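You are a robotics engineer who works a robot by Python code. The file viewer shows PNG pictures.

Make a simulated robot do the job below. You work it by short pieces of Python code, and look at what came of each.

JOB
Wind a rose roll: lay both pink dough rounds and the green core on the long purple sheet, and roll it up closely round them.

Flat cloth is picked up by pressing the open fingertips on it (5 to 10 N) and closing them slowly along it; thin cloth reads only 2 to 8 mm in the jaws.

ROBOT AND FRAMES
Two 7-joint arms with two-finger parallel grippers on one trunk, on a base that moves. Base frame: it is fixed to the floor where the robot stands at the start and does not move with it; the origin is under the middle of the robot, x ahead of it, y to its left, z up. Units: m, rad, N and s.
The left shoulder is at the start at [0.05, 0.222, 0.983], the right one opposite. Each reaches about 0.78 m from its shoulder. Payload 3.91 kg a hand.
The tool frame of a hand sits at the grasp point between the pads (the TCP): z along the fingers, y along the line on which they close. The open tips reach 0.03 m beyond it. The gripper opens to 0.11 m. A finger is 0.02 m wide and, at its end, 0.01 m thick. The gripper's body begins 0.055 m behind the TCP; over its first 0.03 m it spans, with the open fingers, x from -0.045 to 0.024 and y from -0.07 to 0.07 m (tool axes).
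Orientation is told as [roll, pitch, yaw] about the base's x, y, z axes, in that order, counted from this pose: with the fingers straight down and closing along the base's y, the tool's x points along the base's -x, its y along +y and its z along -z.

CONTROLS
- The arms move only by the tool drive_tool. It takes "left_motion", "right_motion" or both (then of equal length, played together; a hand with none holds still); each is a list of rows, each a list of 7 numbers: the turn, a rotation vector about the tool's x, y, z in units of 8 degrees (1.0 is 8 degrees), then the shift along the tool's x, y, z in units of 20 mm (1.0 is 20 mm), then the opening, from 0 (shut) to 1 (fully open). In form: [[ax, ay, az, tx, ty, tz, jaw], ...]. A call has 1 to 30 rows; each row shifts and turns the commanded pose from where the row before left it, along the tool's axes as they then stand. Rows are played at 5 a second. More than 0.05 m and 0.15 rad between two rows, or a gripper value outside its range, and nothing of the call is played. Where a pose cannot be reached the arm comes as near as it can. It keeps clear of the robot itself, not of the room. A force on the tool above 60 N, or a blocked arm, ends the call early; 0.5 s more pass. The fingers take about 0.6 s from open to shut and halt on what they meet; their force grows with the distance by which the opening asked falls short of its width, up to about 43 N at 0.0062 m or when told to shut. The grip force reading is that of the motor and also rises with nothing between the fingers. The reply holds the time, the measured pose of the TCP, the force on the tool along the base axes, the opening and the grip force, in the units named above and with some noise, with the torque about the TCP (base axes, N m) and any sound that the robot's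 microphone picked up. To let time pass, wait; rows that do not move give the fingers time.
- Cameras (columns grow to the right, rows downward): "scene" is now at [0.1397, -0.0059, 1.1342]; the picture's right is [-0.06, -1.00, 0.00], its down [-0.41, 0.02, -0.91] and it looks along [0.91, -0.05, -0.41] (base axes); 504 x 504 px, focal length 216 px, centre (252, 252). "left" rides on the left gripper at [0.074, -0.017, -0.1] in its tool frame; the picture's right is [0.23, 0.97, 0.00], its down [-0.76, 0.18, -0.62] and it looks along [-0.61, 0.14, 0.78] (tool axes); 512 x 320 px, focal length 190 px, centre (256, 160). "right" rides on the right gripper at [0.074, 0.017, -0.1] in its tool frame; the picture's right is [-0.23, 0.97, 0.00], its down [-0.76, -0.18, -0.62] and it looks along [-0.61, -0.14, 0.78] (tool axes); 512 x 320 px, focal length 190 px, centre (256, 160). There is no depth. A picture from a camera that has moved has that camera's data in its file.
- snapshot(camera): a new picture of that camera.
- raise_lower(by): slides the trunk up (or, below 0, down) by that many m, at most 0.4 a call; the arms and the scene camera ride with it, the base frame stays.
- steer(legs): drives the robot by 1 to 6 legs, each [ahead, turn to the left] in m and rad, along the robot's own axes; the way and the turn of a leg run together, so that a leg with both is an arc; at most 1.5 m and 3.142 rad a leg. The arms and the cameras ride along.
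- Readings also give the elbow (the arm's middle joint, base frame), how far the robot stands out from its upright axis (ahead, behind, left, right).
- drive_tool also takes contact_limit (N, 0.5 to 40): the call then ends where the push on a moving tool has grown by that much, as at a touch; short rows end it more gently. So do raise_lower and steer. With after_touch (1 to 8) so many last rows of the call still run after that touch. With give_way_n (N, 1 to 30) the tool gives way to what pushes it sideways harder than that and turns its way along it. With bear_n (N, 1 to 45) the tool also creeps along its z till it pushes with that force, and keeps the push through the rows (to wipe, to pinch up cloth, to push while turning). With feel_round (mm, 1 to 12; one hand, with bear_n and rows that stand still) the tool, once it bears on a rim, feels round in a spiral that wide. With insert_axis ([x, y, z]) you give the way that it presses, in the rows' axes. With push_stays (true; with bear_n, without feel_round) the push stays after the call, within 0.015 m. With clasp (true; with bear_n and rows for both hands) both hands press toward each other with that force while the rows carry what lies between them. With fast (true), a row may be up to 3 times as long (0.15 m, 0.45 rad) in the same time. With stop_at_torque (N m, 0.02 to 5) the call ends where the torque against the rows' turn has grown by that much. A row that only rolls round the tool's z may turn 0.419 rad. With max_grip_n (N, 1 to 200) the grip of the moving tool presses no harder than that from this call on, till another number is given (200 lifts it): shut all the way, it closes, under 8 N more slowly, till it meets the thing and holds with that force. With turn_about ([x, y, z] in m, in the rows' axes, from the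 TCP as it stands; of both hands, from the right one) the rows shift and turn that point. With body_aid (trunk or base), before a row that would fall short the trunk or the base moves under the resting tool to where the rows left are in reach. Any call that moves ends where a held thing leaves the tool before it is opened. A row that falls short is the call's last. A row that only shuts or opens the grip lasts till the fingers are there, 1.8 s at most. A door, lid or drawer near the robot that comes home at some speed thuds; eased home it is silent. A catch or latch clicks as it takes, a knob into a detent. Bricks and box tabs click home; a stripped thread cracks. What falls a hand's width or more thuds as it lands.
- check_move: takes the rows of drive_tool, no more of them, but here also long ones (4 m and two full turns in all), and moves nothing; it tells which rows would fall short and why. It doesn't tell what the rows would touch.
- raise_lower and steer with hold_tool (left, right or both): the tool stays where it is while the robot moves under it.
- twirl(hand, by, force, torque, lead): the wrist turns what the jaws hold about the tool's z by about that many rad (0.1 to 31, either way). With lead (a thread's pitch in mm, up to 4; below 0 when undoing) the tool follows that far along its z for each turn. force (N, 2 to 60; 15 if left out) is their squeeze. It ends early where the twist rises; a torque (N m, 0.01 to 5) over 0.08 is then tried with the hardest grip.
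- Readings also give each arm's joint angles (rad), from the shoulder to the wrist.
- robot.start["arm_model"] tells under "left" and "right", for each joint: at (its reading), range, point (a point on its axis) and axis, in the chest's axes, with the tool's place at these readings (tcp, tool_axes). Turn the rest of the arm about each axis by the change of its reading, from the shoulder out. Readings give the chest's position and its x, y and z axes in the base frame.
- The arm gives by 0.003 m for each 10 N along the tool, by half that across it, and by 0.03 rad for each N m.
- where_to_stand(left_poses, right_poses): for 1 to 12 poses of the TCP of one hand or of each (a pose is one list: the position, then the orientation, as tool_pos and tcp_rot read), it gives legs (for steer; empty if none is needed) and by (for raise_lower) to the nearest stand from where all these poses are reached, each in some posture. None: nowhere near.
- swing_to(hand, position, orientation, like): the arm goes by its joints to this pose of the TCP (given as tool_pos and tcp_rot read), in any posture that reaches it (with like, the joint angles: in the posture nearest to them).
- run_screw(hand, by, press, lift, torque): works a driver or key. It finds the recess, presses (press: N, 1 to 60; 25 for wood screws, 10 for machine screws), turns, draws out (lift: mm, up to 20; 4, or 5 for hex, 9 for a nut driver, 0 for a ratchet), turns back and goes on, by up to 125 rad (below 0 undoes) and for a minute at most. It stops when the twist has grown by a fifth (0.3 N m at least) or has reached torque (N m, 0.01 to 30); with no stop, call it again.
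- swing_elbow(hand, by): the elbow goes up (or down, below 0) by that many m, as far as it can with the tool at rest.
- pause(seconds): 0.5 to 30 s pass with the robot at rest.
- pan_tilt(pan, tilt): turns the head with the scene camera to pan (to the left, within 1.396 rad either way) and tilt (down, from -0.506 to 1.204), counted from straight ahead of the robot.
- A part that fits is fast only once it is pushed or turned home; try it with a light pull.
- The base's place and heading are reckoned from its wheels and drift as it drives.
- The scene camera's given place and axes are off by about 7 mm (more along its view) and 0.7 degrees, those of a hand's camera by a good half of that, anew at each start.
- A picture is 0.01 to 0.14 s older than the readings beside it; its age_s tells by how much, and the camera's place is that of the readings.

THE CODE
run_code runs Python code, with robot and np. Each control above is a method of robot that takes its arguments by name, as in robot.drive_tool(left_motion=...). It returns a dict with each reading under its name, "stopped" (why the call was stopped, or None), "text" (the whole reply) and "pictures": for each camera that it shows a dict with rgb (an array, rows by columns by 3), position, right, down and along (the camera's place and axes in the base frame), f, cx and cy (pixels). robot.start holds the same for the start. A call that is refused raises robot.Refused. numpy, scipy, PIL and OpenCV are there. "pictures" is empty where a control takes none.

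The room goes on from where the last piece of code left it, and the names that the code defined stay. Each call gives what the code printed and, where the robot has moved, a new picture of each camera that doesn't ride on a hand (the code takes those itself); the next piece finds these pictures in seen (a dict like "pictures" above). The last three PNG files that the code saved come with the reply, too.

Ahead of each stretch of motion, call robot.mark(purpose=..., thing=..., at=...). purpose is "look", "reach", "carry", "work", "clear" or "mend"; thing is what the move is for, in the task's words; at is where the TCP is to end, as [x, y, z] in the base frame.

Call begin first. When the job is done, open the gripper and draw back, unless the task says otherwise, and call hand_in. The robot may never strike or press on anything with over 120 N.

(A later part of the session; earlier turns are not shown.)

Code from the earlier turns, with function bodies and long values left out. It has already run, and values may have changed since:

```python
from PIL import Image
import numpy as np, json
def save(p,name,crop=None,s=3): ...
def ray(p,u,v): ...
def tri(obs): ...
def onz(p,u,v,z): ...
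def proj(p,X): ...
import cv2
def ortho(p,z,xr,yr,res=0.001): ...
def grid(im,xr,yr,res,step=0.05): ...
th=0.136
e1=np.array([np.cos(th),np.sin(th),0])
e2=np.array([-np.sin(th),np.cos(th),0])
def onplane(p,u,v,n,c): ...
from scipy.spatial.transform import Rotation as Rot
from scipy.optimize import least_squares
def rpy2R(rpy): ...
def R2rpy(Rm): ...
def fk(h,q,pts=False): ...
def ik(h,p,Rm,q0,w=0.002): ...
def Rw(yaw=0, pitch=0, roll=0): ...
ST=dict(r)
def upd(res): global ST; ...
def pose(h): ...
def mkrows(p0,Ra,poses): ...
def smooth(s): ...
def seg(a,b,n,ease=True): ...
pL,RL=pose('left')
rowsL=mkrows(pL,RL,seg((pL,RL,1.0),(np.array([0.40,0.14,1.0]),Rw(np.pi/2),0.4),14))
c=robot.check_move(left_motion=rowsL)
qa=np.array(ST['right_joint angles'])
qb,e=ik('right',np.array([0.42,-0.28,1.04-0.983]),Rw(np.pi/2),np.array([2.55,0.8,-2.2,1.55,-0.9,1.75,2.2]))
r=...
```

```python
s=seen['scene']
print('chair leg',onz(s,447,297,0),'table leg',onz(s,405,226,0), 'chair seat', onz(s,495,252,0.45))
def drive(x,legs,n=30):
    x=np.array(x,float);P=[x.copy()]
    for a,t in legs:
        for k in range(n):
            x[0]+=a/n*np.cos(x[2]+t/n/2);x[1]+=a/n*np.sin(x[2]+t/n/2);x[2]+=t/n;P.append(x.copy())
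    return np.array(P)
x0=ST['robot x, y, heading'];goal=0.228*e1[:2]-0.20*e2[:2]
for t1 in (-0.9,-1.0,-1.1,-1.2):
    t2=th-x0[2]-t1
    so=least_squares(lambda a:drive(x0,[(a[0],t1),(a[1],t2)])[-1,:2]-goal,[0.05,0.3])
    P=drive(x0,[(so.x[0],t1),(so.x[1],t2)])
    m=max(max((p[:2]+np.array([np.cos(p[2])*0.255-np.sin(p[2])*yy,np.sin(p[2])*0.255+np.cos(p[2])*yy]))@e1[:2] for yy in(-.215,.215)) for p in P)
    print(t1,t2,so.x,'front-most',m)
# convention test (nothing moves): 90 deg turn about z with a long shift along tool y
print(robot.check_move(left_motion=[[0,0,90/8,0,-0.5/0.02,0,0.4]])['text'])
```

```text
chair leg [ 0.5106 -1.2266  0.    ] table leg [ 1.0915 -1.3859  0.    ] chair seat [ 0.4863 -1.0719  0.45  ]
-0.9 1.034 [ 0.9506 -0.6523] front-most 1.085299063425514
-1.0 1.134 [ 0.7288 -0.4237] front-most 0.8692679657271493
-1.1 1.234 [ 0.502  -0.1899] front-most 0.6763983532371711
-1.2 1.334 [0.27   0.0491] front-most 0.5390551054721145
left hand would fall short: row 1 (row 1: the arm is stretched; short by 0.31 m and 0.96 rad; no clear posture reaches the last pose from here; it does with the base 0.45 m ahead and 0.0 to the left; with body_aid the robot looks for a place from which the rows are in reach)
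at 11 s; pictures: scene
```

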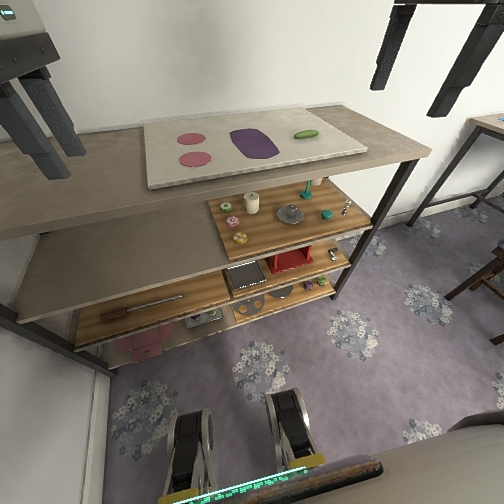

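```python
legs=[[0.0,-1.242],[0.315,1.376]]
P=drive(x0,legs);print(P[-1],P[-1,:2]@e1[:2],P[-1,:2]@e2[:2])
print(max(max((p[:2]+np.array([np.cos(p[2])*0.255-np.sin(p[2])*yy,np.sin(p[2])*0.255+np.cos(p[2])*yy]))@e1[:2] for yy in(-.215,.215)) for p in P))
robot.mark(purpose='reach',thing='pink dough round',at=[0.63,0.04,1.0])
r=upd(robot.steer(legs=legs));print(r['text'])
```

```text
[ 0.2513 -0.1536  0.136 ] 0.22813118143571426 -0.18621994679305395
0.48313118143571443
clock: 18.1
left_tool_pos: [0.6336, 0.0544, 0.9987]
left_tcp_rot: [0.003, 0.002, 1.716]
left_ft_force: [0.9, -0.5, -0.3]
left_wrist_torque: [0.02, 0.03, 0.01]
left_width: 0.0443
left_gripper_force: 0.0
left_joint angles: [2.525, 0.536, -2.143, 1.709, -0.791, 1.511, -0.67]
left_elbow: [0.4156, 0.2441, 1.1988]
right_tool_pos: [0.7166, -0.358, 1.04]
right_tcp_rot: [0.0, -0.002, 1.727]
right_ft_force: [-0.1, -0.8, 0.8]
right_wrist_torque: [0.0, 0.01, 0.01]
right_width: 0.11
right_gripper_force: 0.1
right_joint angles: [2.538, 0.812, -2.135, 1.539, -0.958, 1.789, 2.178]
right_elbow: [0.5061, -0.5416, 1.1549]
trunk travel left (down, up): [-0.225, 0.257]
robot x, y, heading: [0.2608, -0.1432, 0.152]
stands out: [0.49, 0.293, 0.432, 0.499]
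chest position: [0.2592, -0.1454, 0.9836]
chest axes: [[0.9884, 0.1519, 0.0], [-0.1519, 0.9884, -0.0001], [0.0, 0.0001, 1.0]]
head pan, tilt: [-0.199, 0.85]
cut short: leg 2
at 18 s; pictures: scene
```

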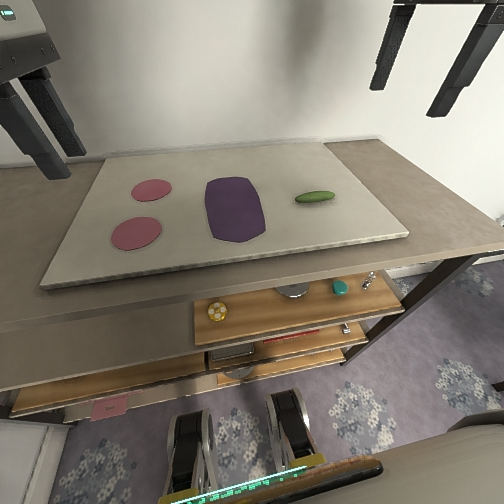

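```python
print(r['stopped'])
def snap(c): return robot.snapshot(camera=c)['pictures'][c]
def snapavg(c,n=4):
    ps_=[snap(c) for _ in range(n)]
    p=dict(ps_[-1]);p['rgb']=np.mean([np.asarray(q['rgb'],float) for q in ps_],0).round().astype(np.uint8);return p
S1=snapavg('scene');L1=snapavg('left');R1=snapavg('right')
save(S1,'a.png',(30,130,420,300),3.5);save(L1,'b.png',s=2.5);save(R1,'c.png',s=2.5)
for q in (S1,L1,R1): print({k:v for k,v in q.items() if k!='rgb'})
```

```text
None
{'position': array([ 0.3827, -0.1431,  1.0944]), 'right': array([-0.0466, -0.9989,  0.0001]), 'down': array([-0.7506,  0.0349, -0.6599]), 'along': array([ 0.6592, -0.0308, -0.7514]), 'f': 216.5, 'cx': 252.0, 'cy': 252.0, 'age_s': 0.022}
{'position': array([ 0.6627, -0.0149,  1.102 ]), 'right': array([-0.9304, -0.3666,  0.001 ]), 'down': array([-0.2859,  0.7273,  0.624 ]), 'along': array([-0.2295,  0.5802, -0.7814]), 'f': 189.7, 'cx': 256.0, 'cy': 160.0, 'age_s': 0.021}
{'position': array([ 0.7113, -0.4339,  1.1405]), 'right': array([-0.9974,  0.0718, -0.0013]), 'down': array([0.0553, 0.7803, 0.623 ]), 'along': array([ 0.0458,  0.6213, -0.7822]), 'f': 189.7, 'cx': 256.0, 'cy': 160.0, 'age_s': 0.047}
at 18 s; pictures: a.png, b.png, c.png
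```

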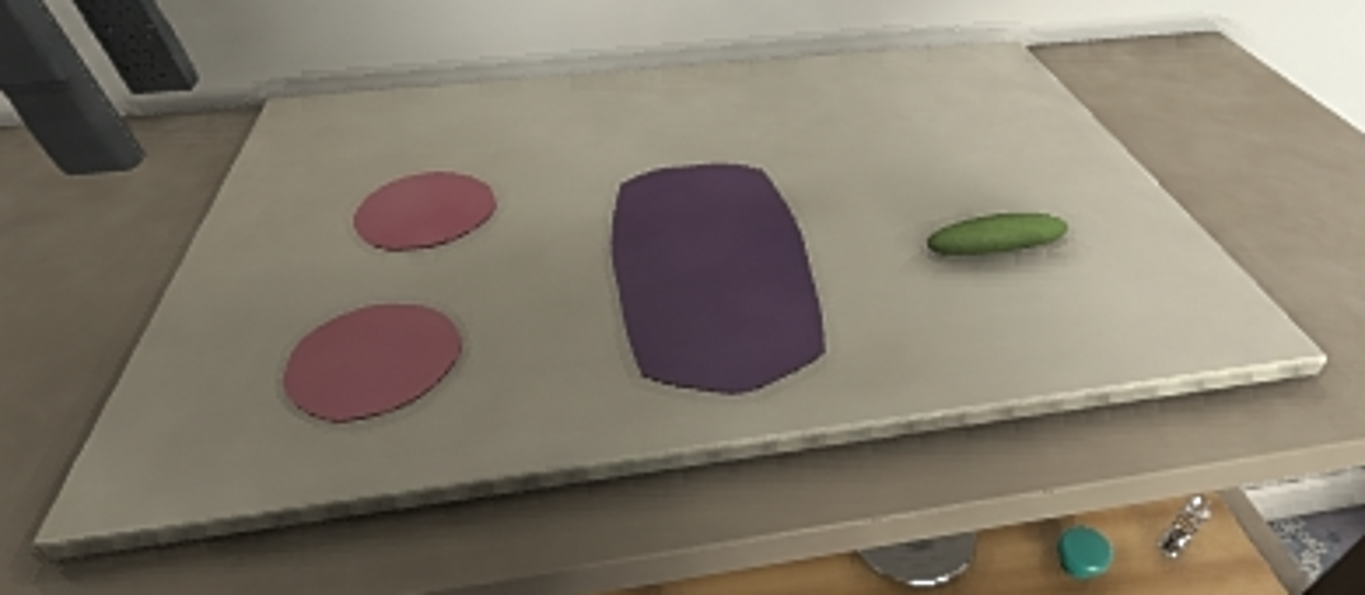

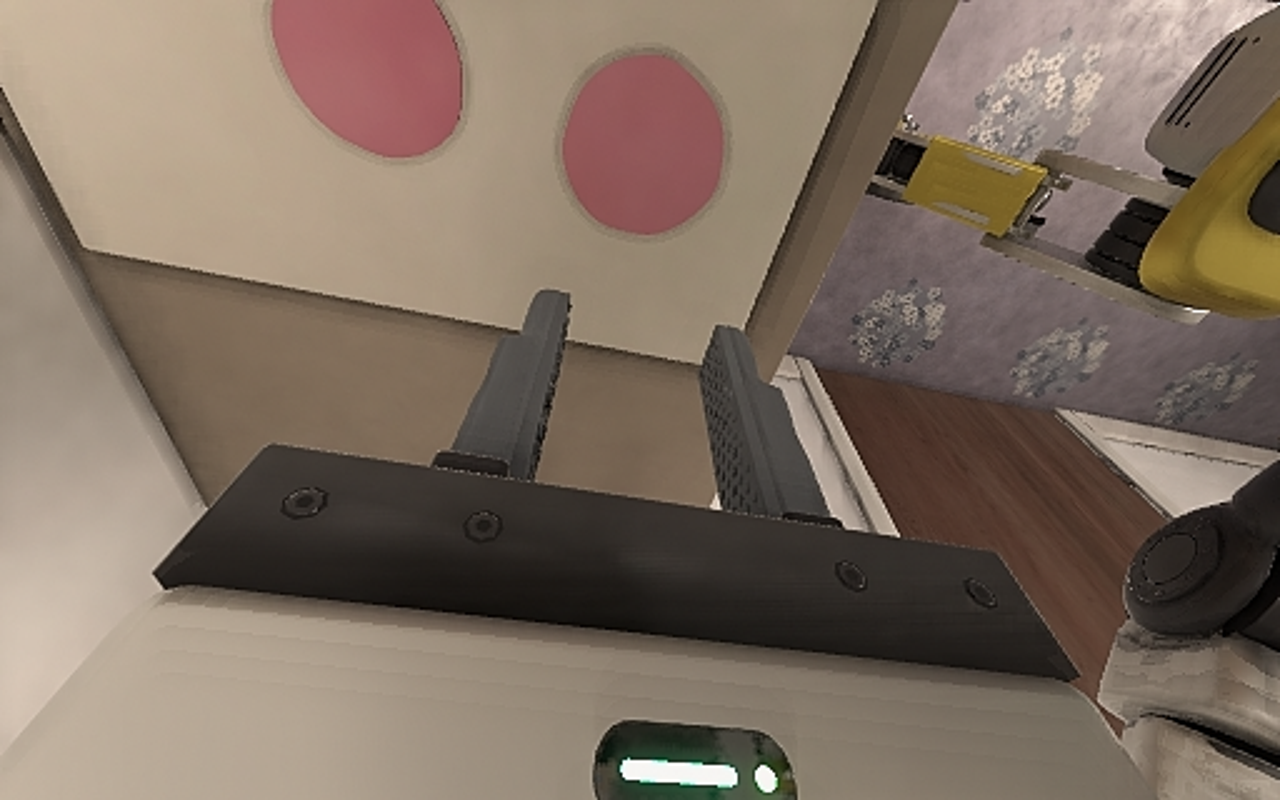

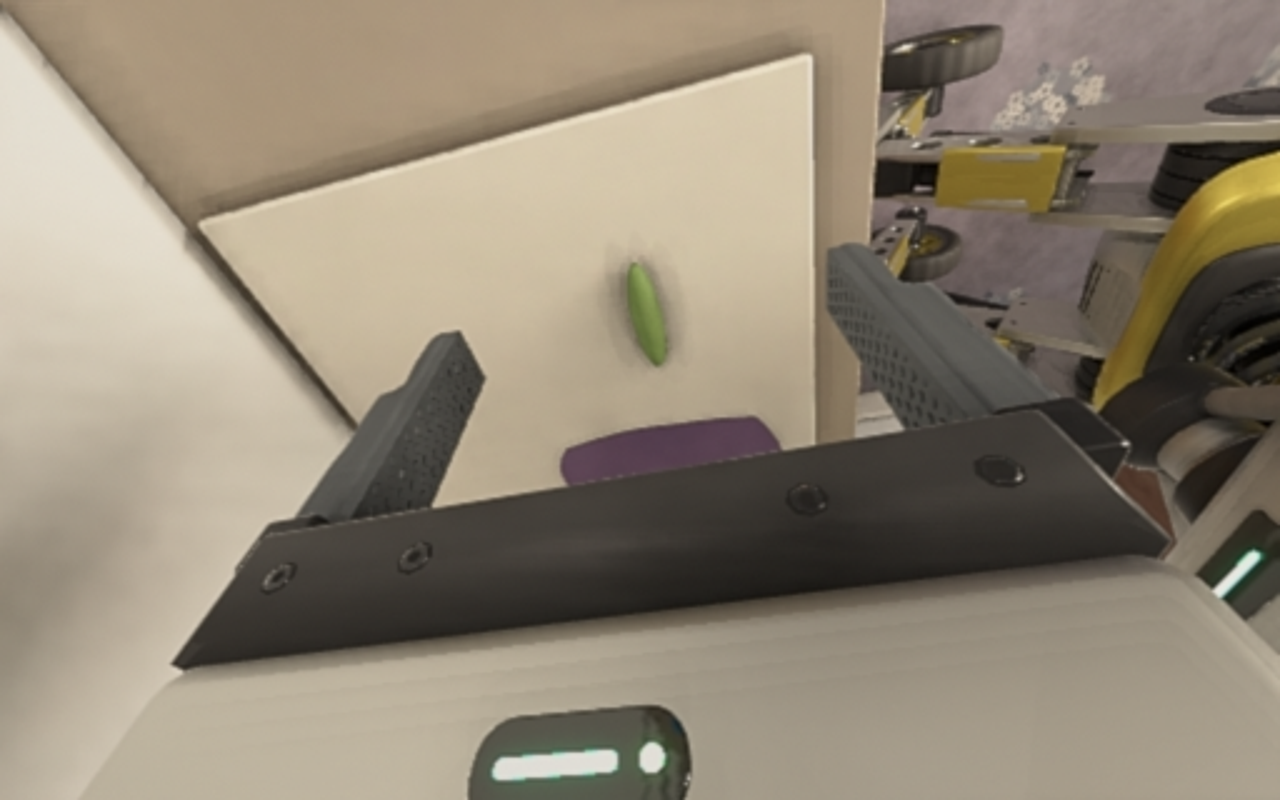

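```python
def masks(p):
    a=np.asarray(p['rgb']).astype(float);r_,g,b=a[...,0],a[...,1],a[...,2]
    pink=(r_>1.33*g)&(r_>1.18*b)&(b>0.97*g)&(r_>60)
    purple=(b>1.22*g)&(r_>1.12*g)&(r_<1.18*b)
    green=(g>1.08*r_)&(g>1.45*b)
    return pink,purple,green
def blobs(m,minpx=60):
    n,lab,st,c=cv2.connectedComponentsWithStats(m.astype(np.uint8))
    return [(lab==i) for i in range(1,n) if st[i,4]>=minpx]
def contour(m):
    cs,_=cv2.findContours(m.astype(np.uint8),cv2.RETR_EXTERNAL,cv2.CHAIN_APPROX_NONE)
    return max(cs,key=len)[:,0,:]+0.5
def planepts(p,uv,z): return np.array([onz(p,u,v,z) for u,v in uv])
def circ(P):
    A=np.c_[2*P[:,:2],np.ones(len(P))];s_=np.linalg.lstsq(A,(P[:,:2]**2).sum(1),rcond=None)[0];return s_[:2],np.sqrt(s_[2]+s_[:2]@s_[:2])
for nm,p in (('S',S1),('L',L1)):
    for m in blobs(masks(p)[0],300):
        uv=contour(m);uv=uv[uv[:,1]>2]
        print(nm,uv.mean(0),[circ(planepts(p,uv,z)) for z in (0.85,0.855)])
for nm,p in (('S',S1),('R',R1)):
    for m in blobs(masks(p)[2],200):
        yy,xx=np.nonzero(m);print(nm,xx.mean()+.5,yy.mean()+.5,onz(p,xx.mean()+.5,yy.mean()+.5,0.86))
print('NL',tri([(S1,30+35/3.5,130+543/3.5),(L1,725/2.5,368/2.5)]))
print('FL',tri([(S1,30+268/3.5,130+98/3.5),(L1,82/2.5,248/2.5)]))
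print('NR',tri([(S1,30+1326/3.5,130+356/3.5),(R1,811/2.5,55/2.5)]))
print('FR',tri([(S1,30+1025/3.5,130+43/3.5),(R1,199/2.5,222/2.5)]))
print('core',tri([(S1,30+997/3.5,130+233/3.5),(R1,647/2.5,314/2.5)]))
xr=(0.55,0.9);yr=(-0.38,0.12)
for n,p in (('a',S1),('b',L1),('c',R1)):
    Image.fromarray(grid(ortho(p,0.852,xr,yr,0.0005),xr,yr,0.0005)).save(n+'.png')
```

```text
S [151.2816 190.477 ] [(array([0.7724, 0.041 ]), np.float64(0.035931126110254265)), (array([0.7645, 0.0372]), np.float64(0.03519603760555109))]
S [136.0702 233.2281] [(array([0.6487, 0.0333]), np.float64(0.03670937623799589)), (array([0.6432, 0.0297]), np.float64(0.035958366085824714))]
S [108.941  408.6077] [(array([ 0.4129, -0.0121]), np.float64(0.009255711650973513)), (array([ 0.4123, -0.0148]), np.float64(0.009066355847957862))]
L [151.4388  36.9898] [(array([0.766 , 0.0396]), np.float64(0.037343349888149274)), (array([0.764 , 0.0385]), np.float64(0.03660241040624437))]
L [257.2849  58.2688] [(array([0.6425, 0.0308]), np.float64(0.0369169526308647)), (array([0.6429, 0.0299]), np.float64(0.0361844734119955))]
S 315.05855855855856 196.89939939939939 [ 0.7188 -0.2759  0.86  ]
R 258.659509202454 126.12883435582822 [ 0.7182 -0.2823  0.86  ]
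NL (array([0.5491, 0.1254, 0.854 ]), [0.0001, 0.0001])
FL (array([0.9009, 0.1772, 0.8575]), [0.0014, 0.0014])
NR (array([ 0.6291, -0.4139,  0.8494]), [0.0017, 0.0017])
FR (array([ 0.9801, -0.3608,  0.8525]), [0.0015, 0.0015])
core (array([ 0.7198, -0.2788,  0.8575]), [0.0032, 0.0032])
at 18 s; pictures: a.png, b.png, c.png
```

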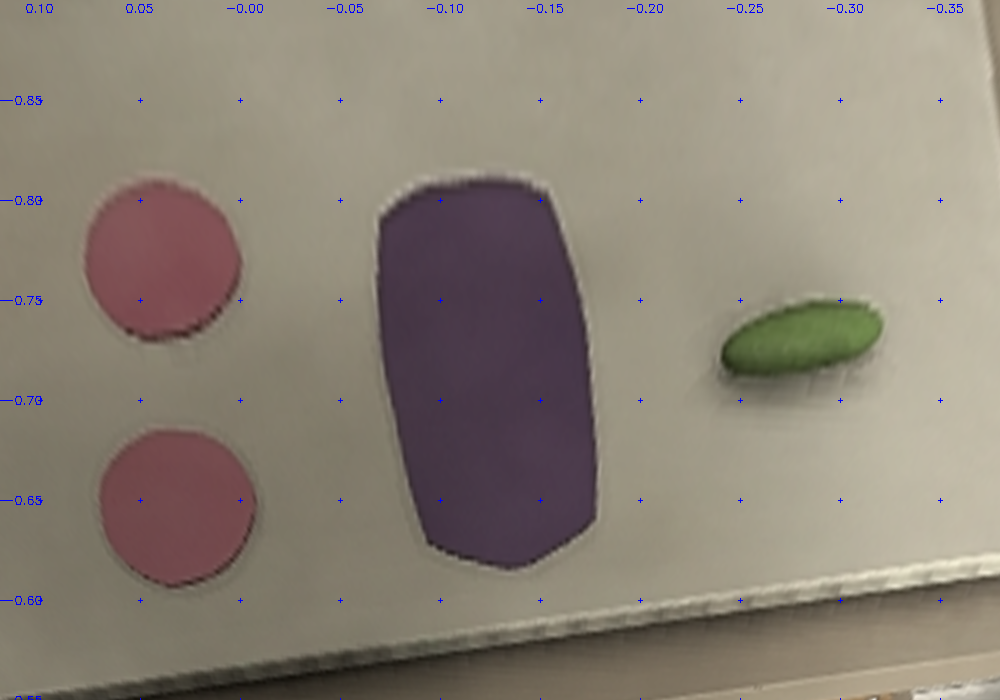

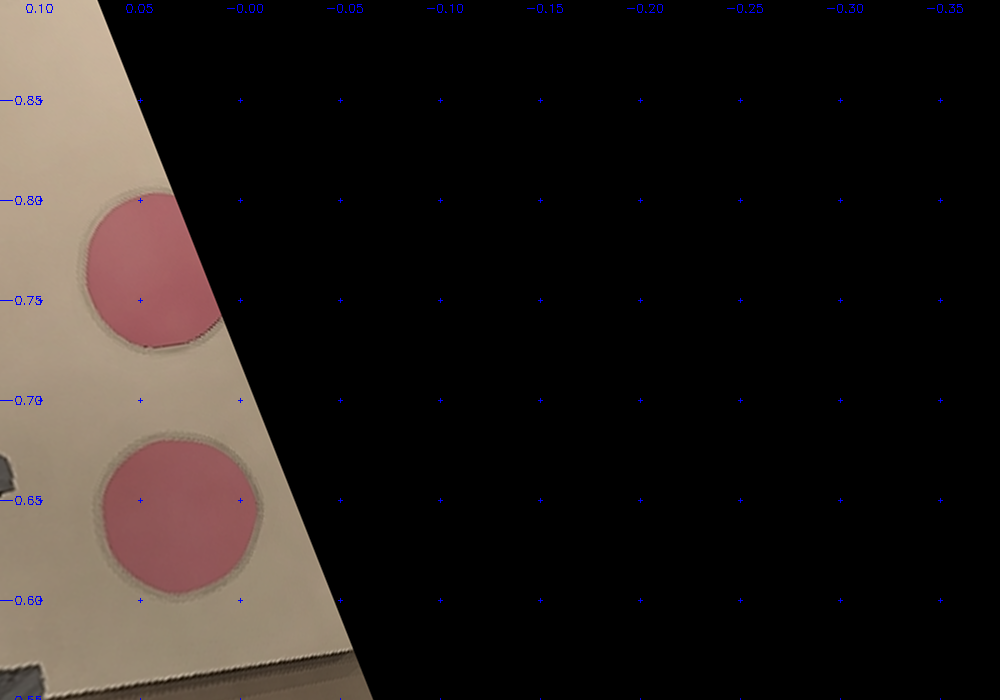

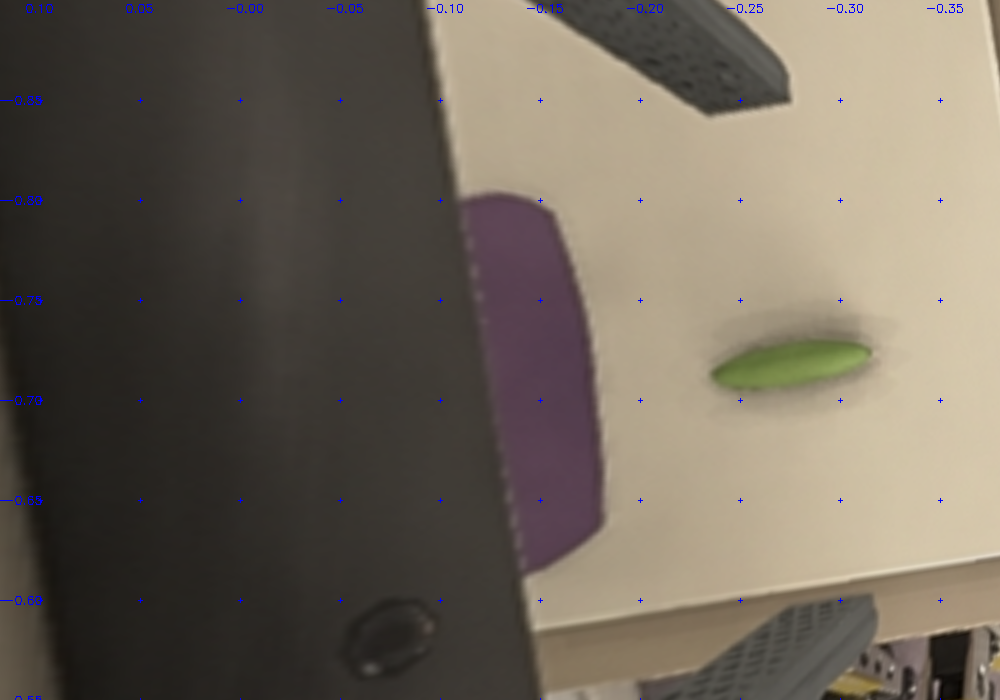

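```python
th=0.143; e1=np.array([np.cos(th),np.sin(th),0]); e2=np.array([-np.sin(th),np.cos(th),0]); ez=np.array([0,0,1.])
O=np.array([0.712,-0.122,0.0]); RB=Rot.from_euler('z',th).as_matrix()
def B(u,v,z): return O+u*e1+v*e2+z*ez
def toB(P): return (np.asarray(P)-O)@RB
def RW(yaw=0,pitch=0,roll=0): return RB@Rw(yaw,pitch,roll)
def brief(res,hs=('left','right')):
    print('t',res['clock'],'stopped:',res['stopped'])
    for h in hs:
        print(h,'B',toB(res[h+'_tool_pos']),'rot',res[h+'_tcp_rot'],'F',res[h+'_ft_force'],'w',res[h+'_width'],'g',res[h+'_gripper_force'],'q',res[h+'_joint angles'])
    known=('clock','left_','right_','trunk','robot x','stands','chest','head')
    for ln in res['text'].split('\n'):
        if not ln.startswith(known): print('  >',ln)
JAW={'left':0.4,'right':1.0}
def go(h,poses,**kw):
    p,Rm=pose(h);rows=mkrows(p,Rm,poses)
    res=upd(robot.drive_tool(**{h+'_motion':rows},**kw));JAW[h]=poses[-1][2];brief(res,(h,));return res
def cur(h):
    p,Rm=pose(h);return (p,Rm,JAW[h])
def still(h,jaws,**kw):
    res=upd(robot.drive_tool(**{h+'_motion':[[0,0,0,0,0,0,float(j)] for j in jaws]},**kw));JAW[h]=jaws[-1];brief(res,(h,));return res
RLp=RW(np.pi/2)
robot.mark(purpose='reach',thing='pink dough round',at=[0.643,0.030,0.886])
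r=go('left',seg(cur('left'),(np.array([0.643,0.030,0.898]),RLp,0.28),6))
r=go('left',seg(cur('left'),(np.array([0.643,0.030,0.878]),RLp,0.28),8,ease=False),contact_limit=3)
L2=snapavg('left');save(L2,'b.png',s=2.5)
```

```text
t 20.2 stopped: None
left B [-0.0455  0.1594  0.8989] rot [0.001, 0.0, 1.718] F [0.2, -0.4, -0.4] w 0.031 g 0.1 q [2.368, 0.469, -2.211, 1.836, -0.922, 1.246, -0.552]
  > left joints allow a turn about the tool's z of: [2.618, -3.84]
t 22.2 stopped: stopped in row 7 (left hand): the force on the tool changed by as much as was asked; the commanded pose now lies on the row's line, as far along as the tool got
left B [-0.0462  0.1616  0.8864] rot [0.0, -0.003, 1.709] F [0.7, -0.5, 0.8] w 0.031 g 0.0 q [2.346, 0.473, -2.22, 1.857, -0.949, 1.218, -0.545]
  > left joints allow a turn about the tool's z of: [2.618, -3.665]
  > stopped in row 7 (left hand): the force on the tool changed by as much as was asked; the commanded pose now lies on the row's line, as far along as the tool got
at 22 s; pictures: scene, b.png
```

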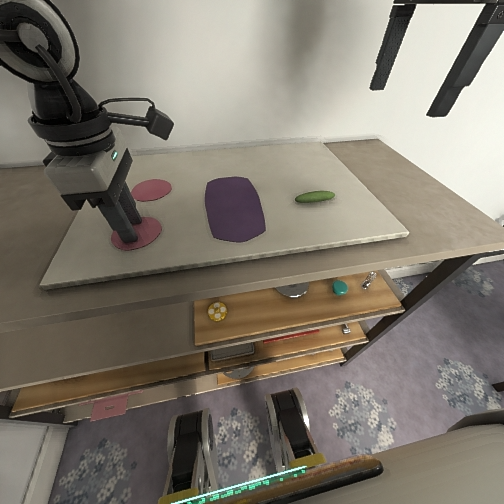

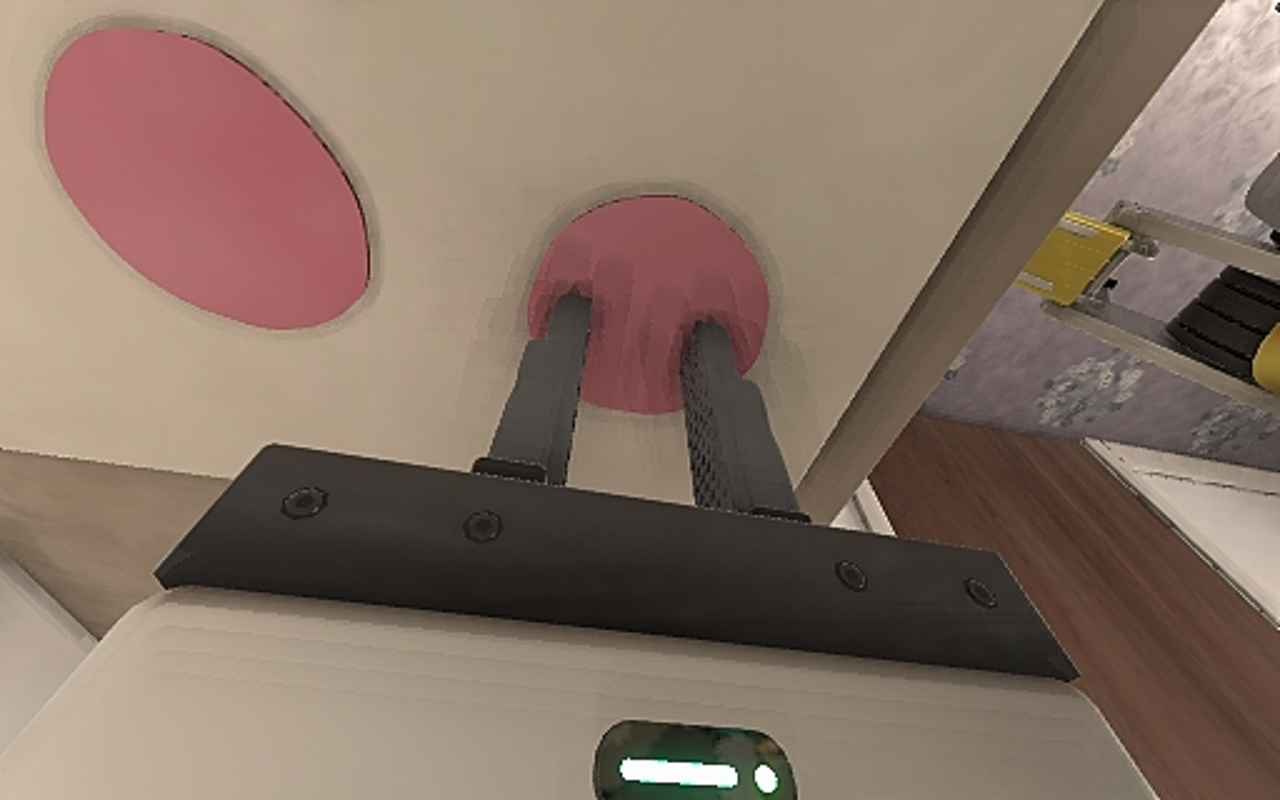

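```python
robot.mark(purpose='work',thing='pink dough round',at=[0.643,0.030,0.885])
r=still('left',[0.28]*3+list(np.linspace(0.28,0,9)[1:])+[0,0],bear_n=6,max_grip_n=15)
L3=snapavg('left');save(L3,'b.png',(156,40,356,200),s=6)
S3=snapavg('scene');save(S3,'a.png',(80,160,200,270),s=8)
```

```text
t 25.7 stopped: None
left B [-0.0474  0.1615  0.8865] rot [-0.007, -0.001, 1.708] F [-0.9, 0.5, 6.8] w 0.0035 g 15.8 q [2.347, 0.476, -2.218, 1.866, -0.956, 1.213, -0.538]
  > left joints allow a turn about the tool's z of: [2.618, -3.665]
at 26 s; pictures: scene, b.png, a.png
```

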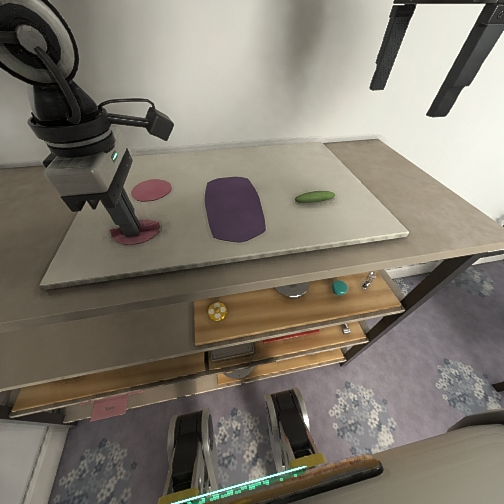

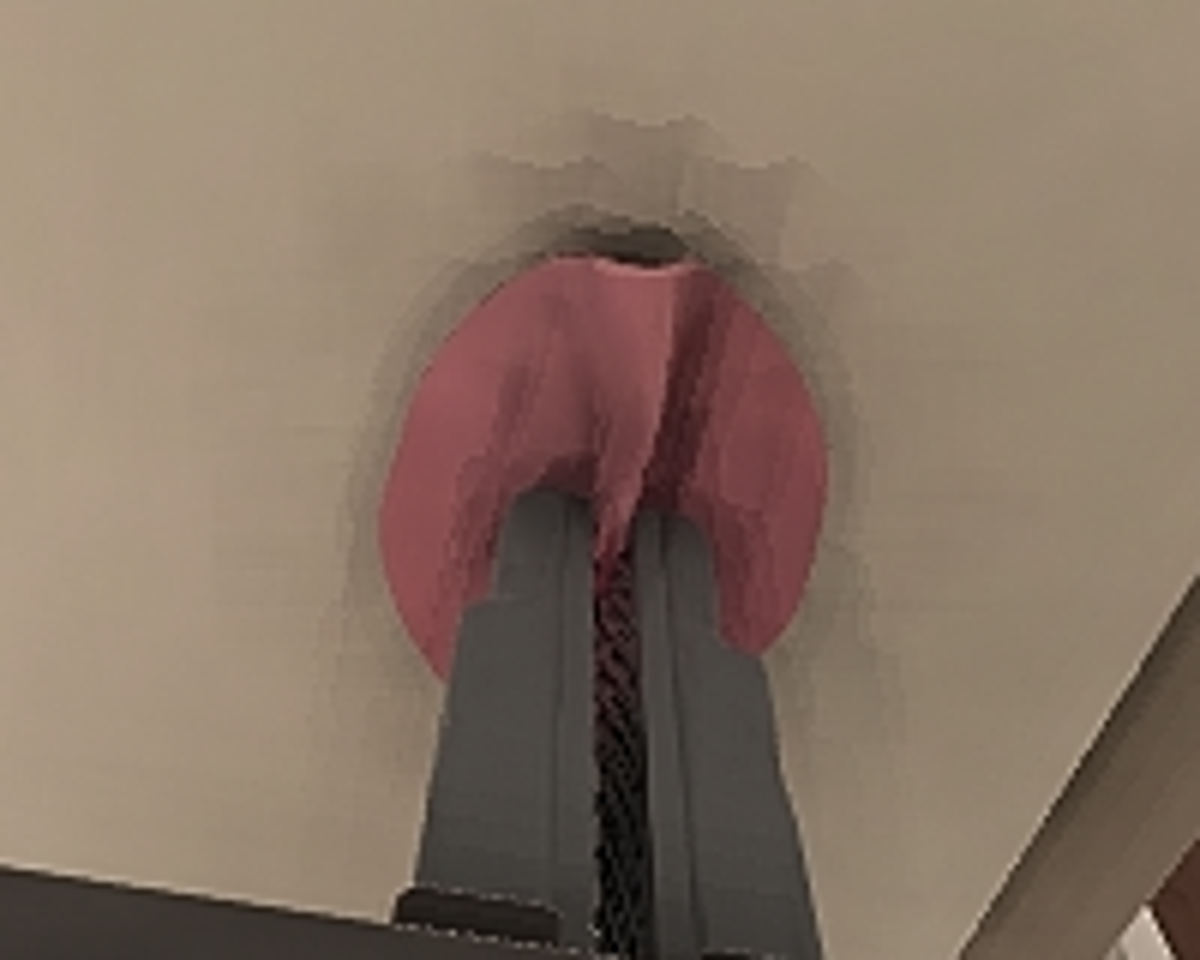

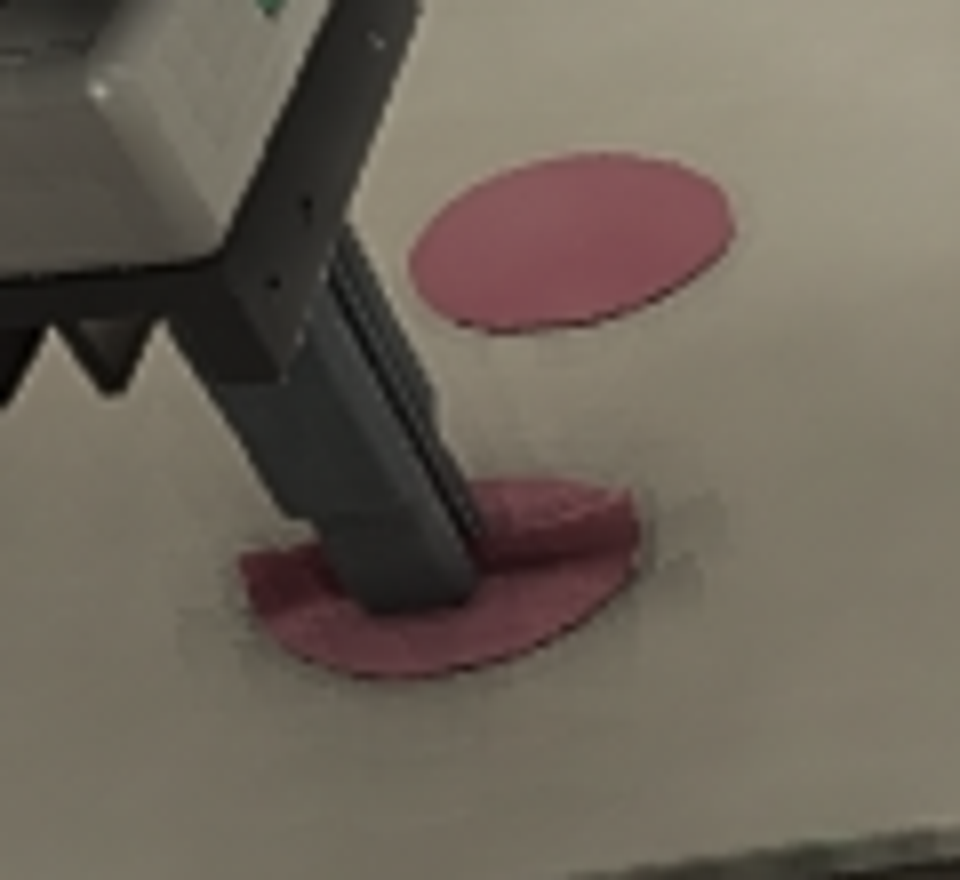

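```python
m=max(blobs(masks(S1)[1],500),key=lambda a:a[170:250,200:270].sum())
PB=toB(planepts(S1,contour(m),0.855))
yy,xx=np.nonzero(m)
print('u',PB[:,0].min(),PB[:,0].max(),'v',PB[:,1].min(),PB[:,1].max())
for u0 in np.arange(-0.08,0.09,0.04):
    k=np.abs(PB[:,0]-u0)<0.004;print(round(u0,2),PB[k,1].min(),PB[k,1].max(),(PB[k,1].min()+PB[k,1].max())/2)
from scipy.interpolate import CubicSpline,PchipInterpolator
def path(keys,n,ease=True):
    # keys: list of (pos,R,jaw); smooth path through them, n rows, spaced by length
    P=np.array([k[0] for k in keys],float);J=np.array([k[2] for k in keys],float)
    RV=np.array([Rot.from_matrix(k[1]@keys[0][1].T).as_rotvec() for k in keys])
    d=np.linalg.norm(np.diff(P,axis=0),axis=1)+0.1*np.linalg.norm(np.diff(RV,axis=0),axis=1)+1e-4
    s_=np.r_[0,np.cumsum(d)];s_/=s_[-1]
    f=PchipInterpolator(s_,np.c_[P,RV,J]);out=[]
    for k in range(1,n+1):
        t=k/n
        if ease: t=0.4*t+0.6*smooth(t)
        x=f(t);out.append((x[:3],Rot.from_rotvec(x[3:6]).as_matrix()@keys[0][1],float(x[6])))
    return out
robot.mark(purpose='carry',thing='pink dough round',at=[float(x) for x in B(-0.022,0.0,0.889)])
c=cur('left')
r=go('left',path([c,(B(-0.046,0.155,0.92),RLp,0),(B(-0.035,0.09,0.94),RLp,0),(B(-0.022,0.0,0.925),RLp,0)],12))
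L4=snapavg('left');save(L4,'b.png',(106,0,406,200),s=4)
S4=snapavg('scene');save(S4,'a.png',(170,140,300,260),s=8)
R4=snapavg('right');save(R4,'c.png',(156,100,356,220),s=6)
```

```text
u -0.0964971552951891 0.08785757918239606 v -0.05015467052169371 0.04597934554156044
-0.08 -0.04155812169525216 0.03640861052219012 -0.0025747555865310197
-0.04 -0.04670939818816987 0.0419992219241182 -0.002355088132025833
0.0 -0.05015467052169371 0.044837639575932994 -0.0026585154728803566
0.04 -0.04740469177692791 0.0444841048417845 -0.001460293467571705
0.08 -0.036149170746682786 0.03644755530494769 0.00014919227913245264
t 28.6 stopped: None
left B [-0.0187 -0.0001  0.9227] rot [0.0, -0.003, 1.718] F [0.9, 0.6, 0.0] w 0.0035 g 15.2 q [2.241, -0.016, -2.049, 1.339, -0.789, 1.354, -0.482]
  > left joints allow a turn about the tool's z of: [2.618, -3.84]
at 29 s; pictures: scene, b.png, a.png, c.png
```

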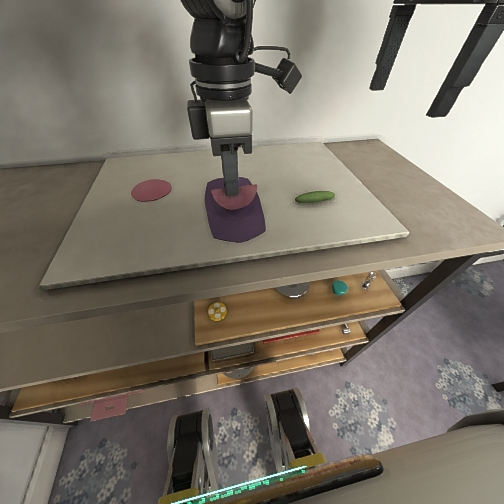

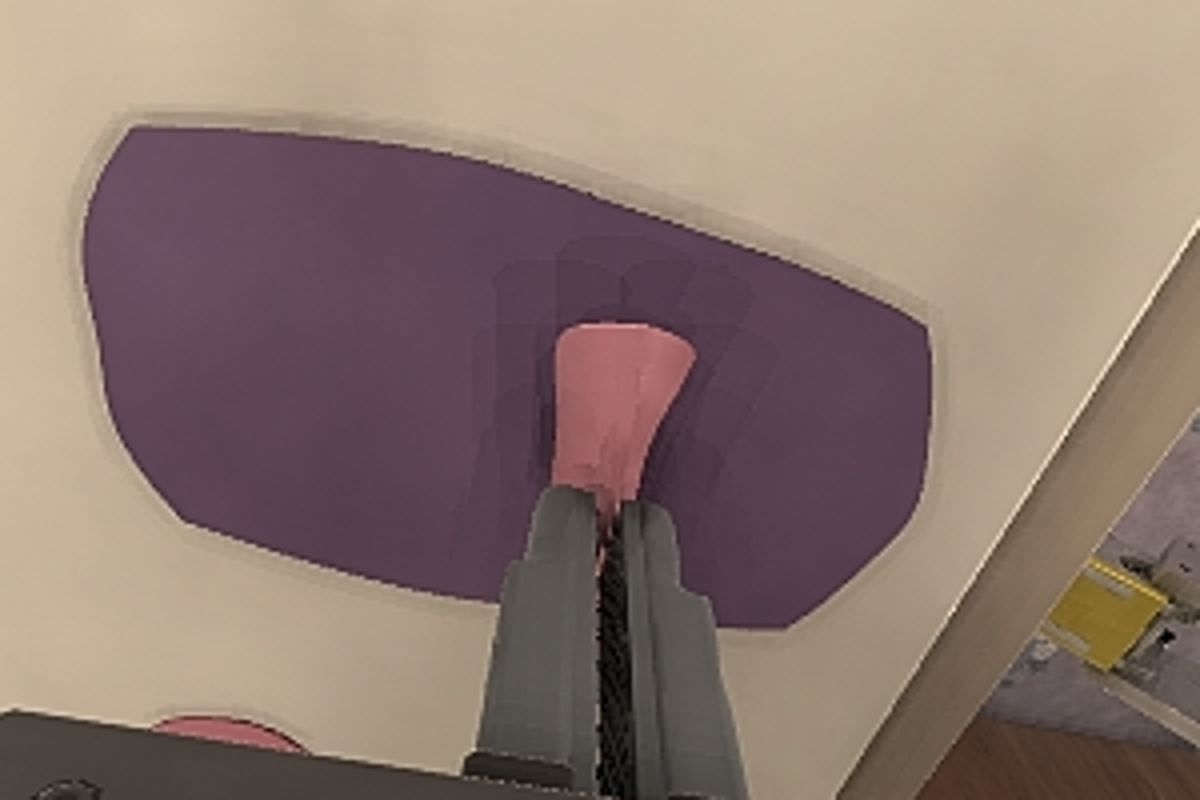

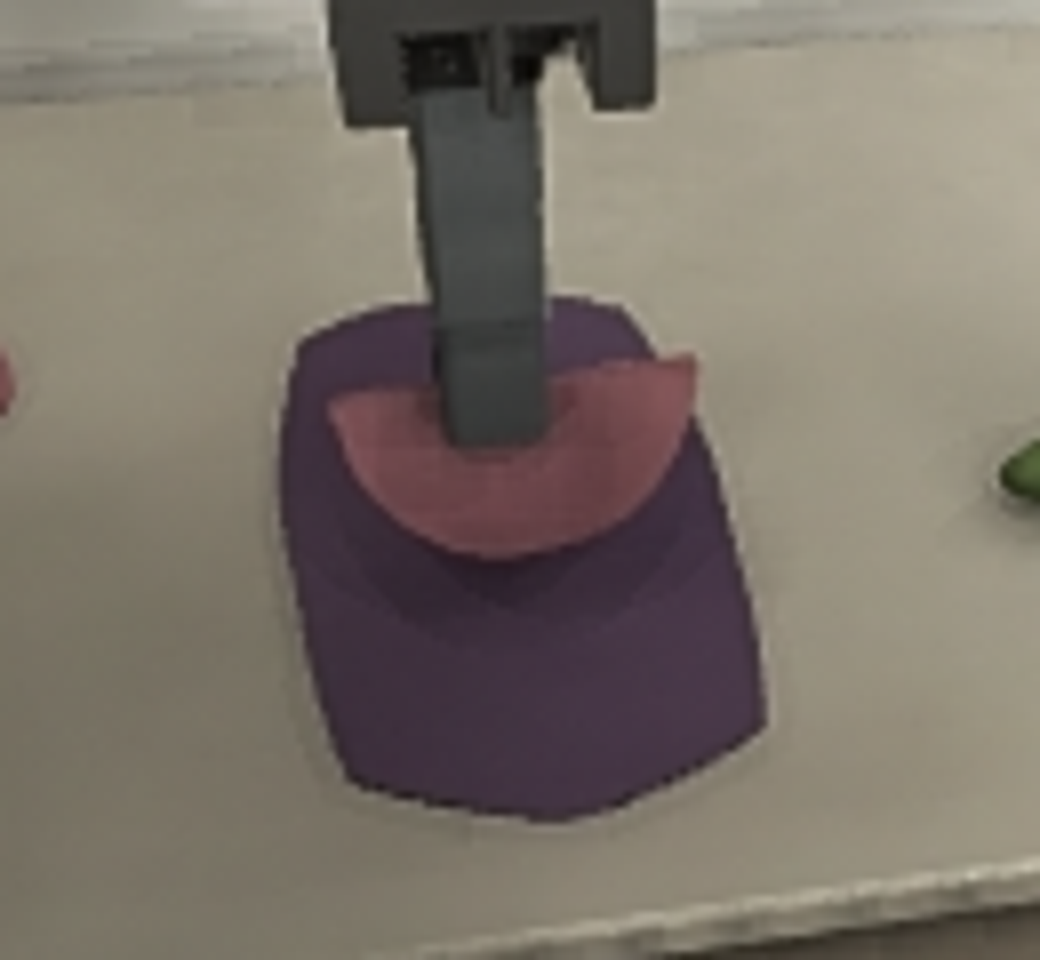

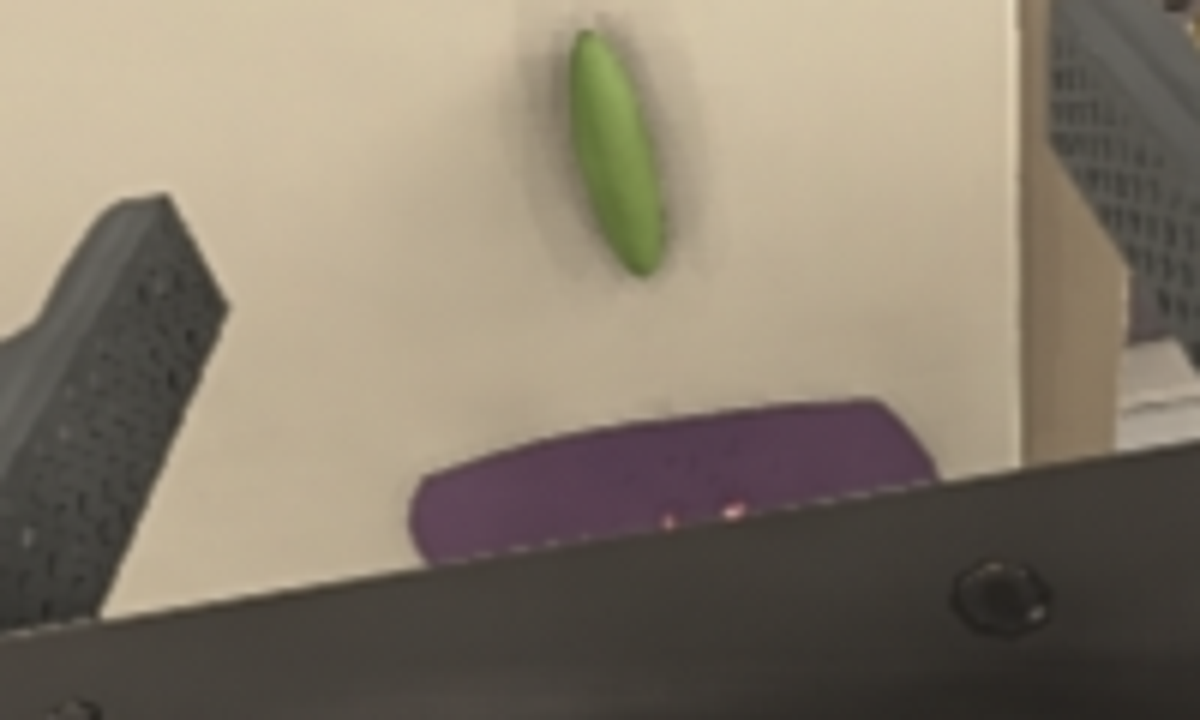

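```python
o,d=ray(S4,170+495/8,140+557/8)
tip=pose('left')[0]-[0,0,0.03]
for z in (0.862,0.866,0.87,0.874,0.878):
    X=o+d*(z-o[2])/d[2];print(z,toB(X)-toB(tip),np.linalg.norm(X-tip))
print('finger tip edge seen',toB(onz(S4,170+497/8,140+445/8,tip[2]))-toB(tip))
print('corner R',toB(tri([(S4,170+695/8,140+357/8),(L4,106+692/4,350/4)])[0])-toB(tip))
L4b=snapavg('left',8)
a=np.asarray(L4b['rgb']).astype(float)[70:150,226:296];a=np.clip((a-40)*1.6,0,255).astype(np.uint8)
Image.fromarray(a).resize((70*13,80*13),Image.BICUBIC).save('b.png')
Image.fromarray(grid(ortho(L4b,0.856,xr,yr,0.0005),xr,yr,0.0005)).save('a.png')
mm=max(blobs(masks(L4b)[1],500),key=lambda a:a.sum());PL=toB(planepts(L4b,contour(mm),0.856));print(PL.min(0),PL.max(0))
```

```text
0.862 [-0.0074  0.0036 -0.0307] 0.03177398696899441
0.866 [-0.0126  0.004  -0.0267] 0.02977965861043027
0.87 [-0.0178  0.0044 -0.0227] 0.029165644570864964
0.874 [-0.023   0.0047 -0.0187] 0.030016770591564004
0.878 [-0.0282  0.0051 -0.0147] 0.03221712506558353
finger tip edge seen [-0.0114  0.0015  0.    ]
corner R [-0.005  -0.0403  0.0111]
[-0.0959 -0.0504  0.856 ] [0.0916 0.0486 0.856 ]
at 29 s; pictures: b.png, a.png
```

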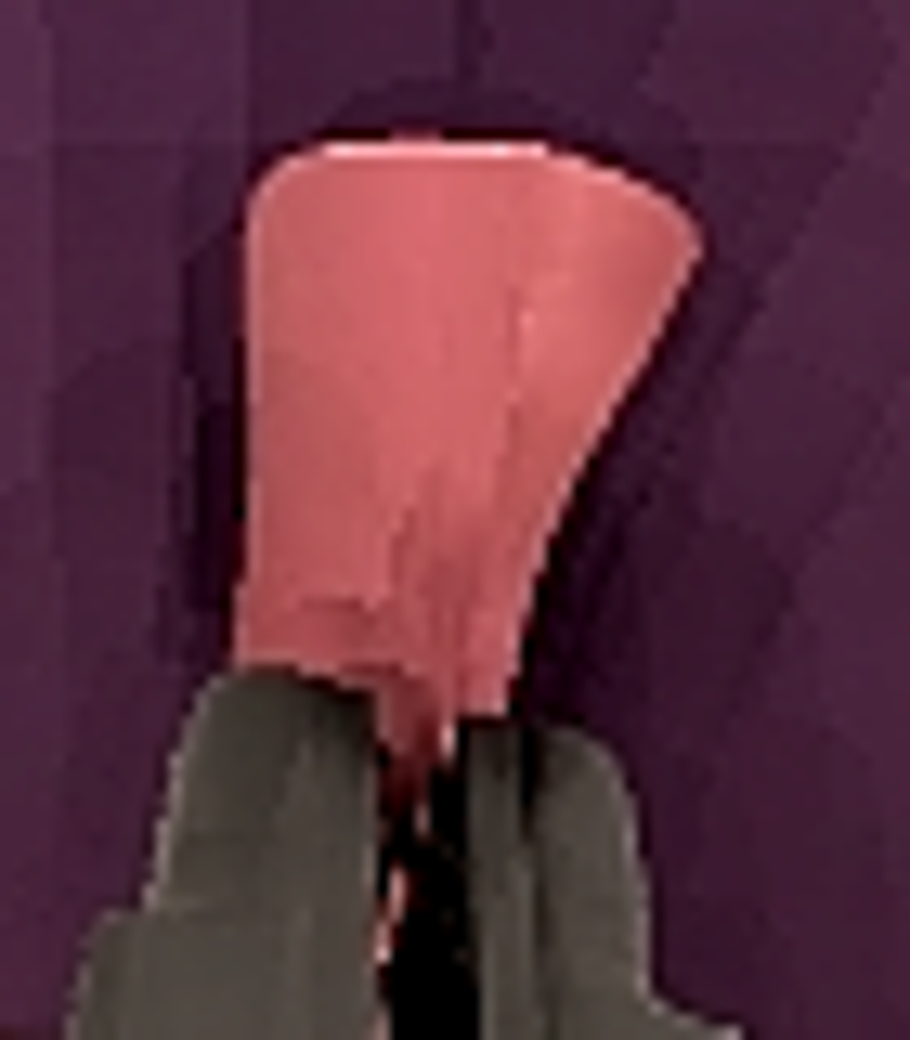

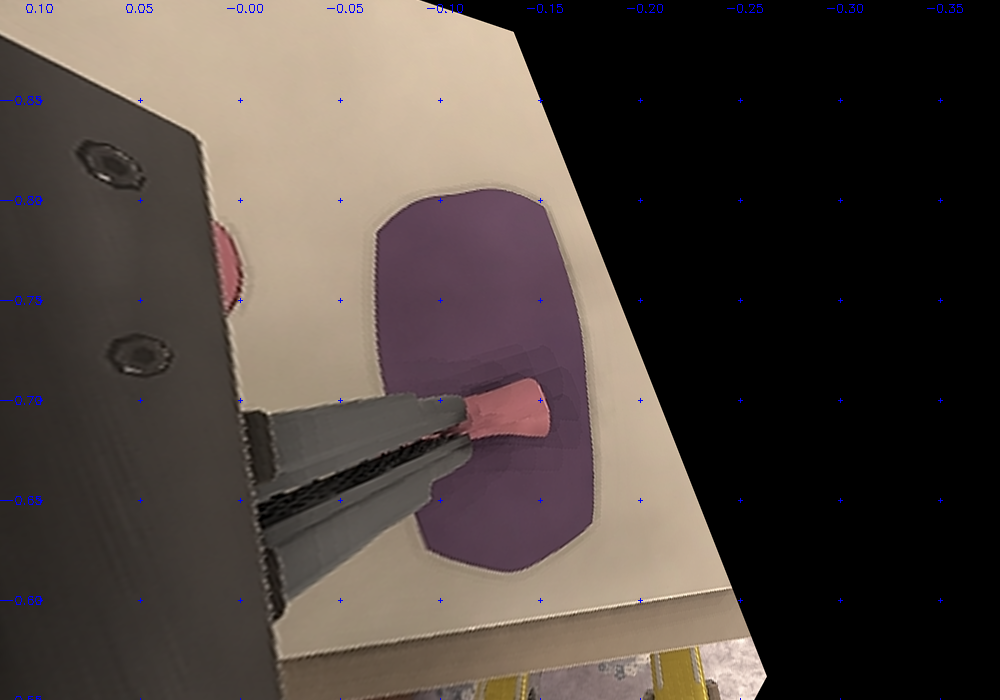

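```python
robot.mark(purpose='carry',thing='pink dough round',at=[float(x) for x in B(-0.025,0.0,0.921)])
tg=B(-0.025,0.0,0.921)
r=go('left',seg(cur('left'),(tg,RLp,0),2)+[(tg,RLp,0.3),(tg,RLp,0.3)])
L4=snapavg('left');save(L4,'b.png',(106,0,406,200),s=4)
S4=snapavg('scene');save(S4,'a.png',(170,140,300,260),s=8)
```

```text
t 29.7 stopped: None
left B [-0.0268 -0.0011  0.9204] rot [0.001, 0.007, 1.716] F [-0.2, 0.0, 0.4] w 0.0334 g 0.0 q [2.25, 0.0, -2.042, 1.382, -0.787, 1.333, -0.461]
  > left joints allow a turn about the tool's z of: [2.618, -3.84]
at 30 s; pictures: scene, b.png, a.png
```

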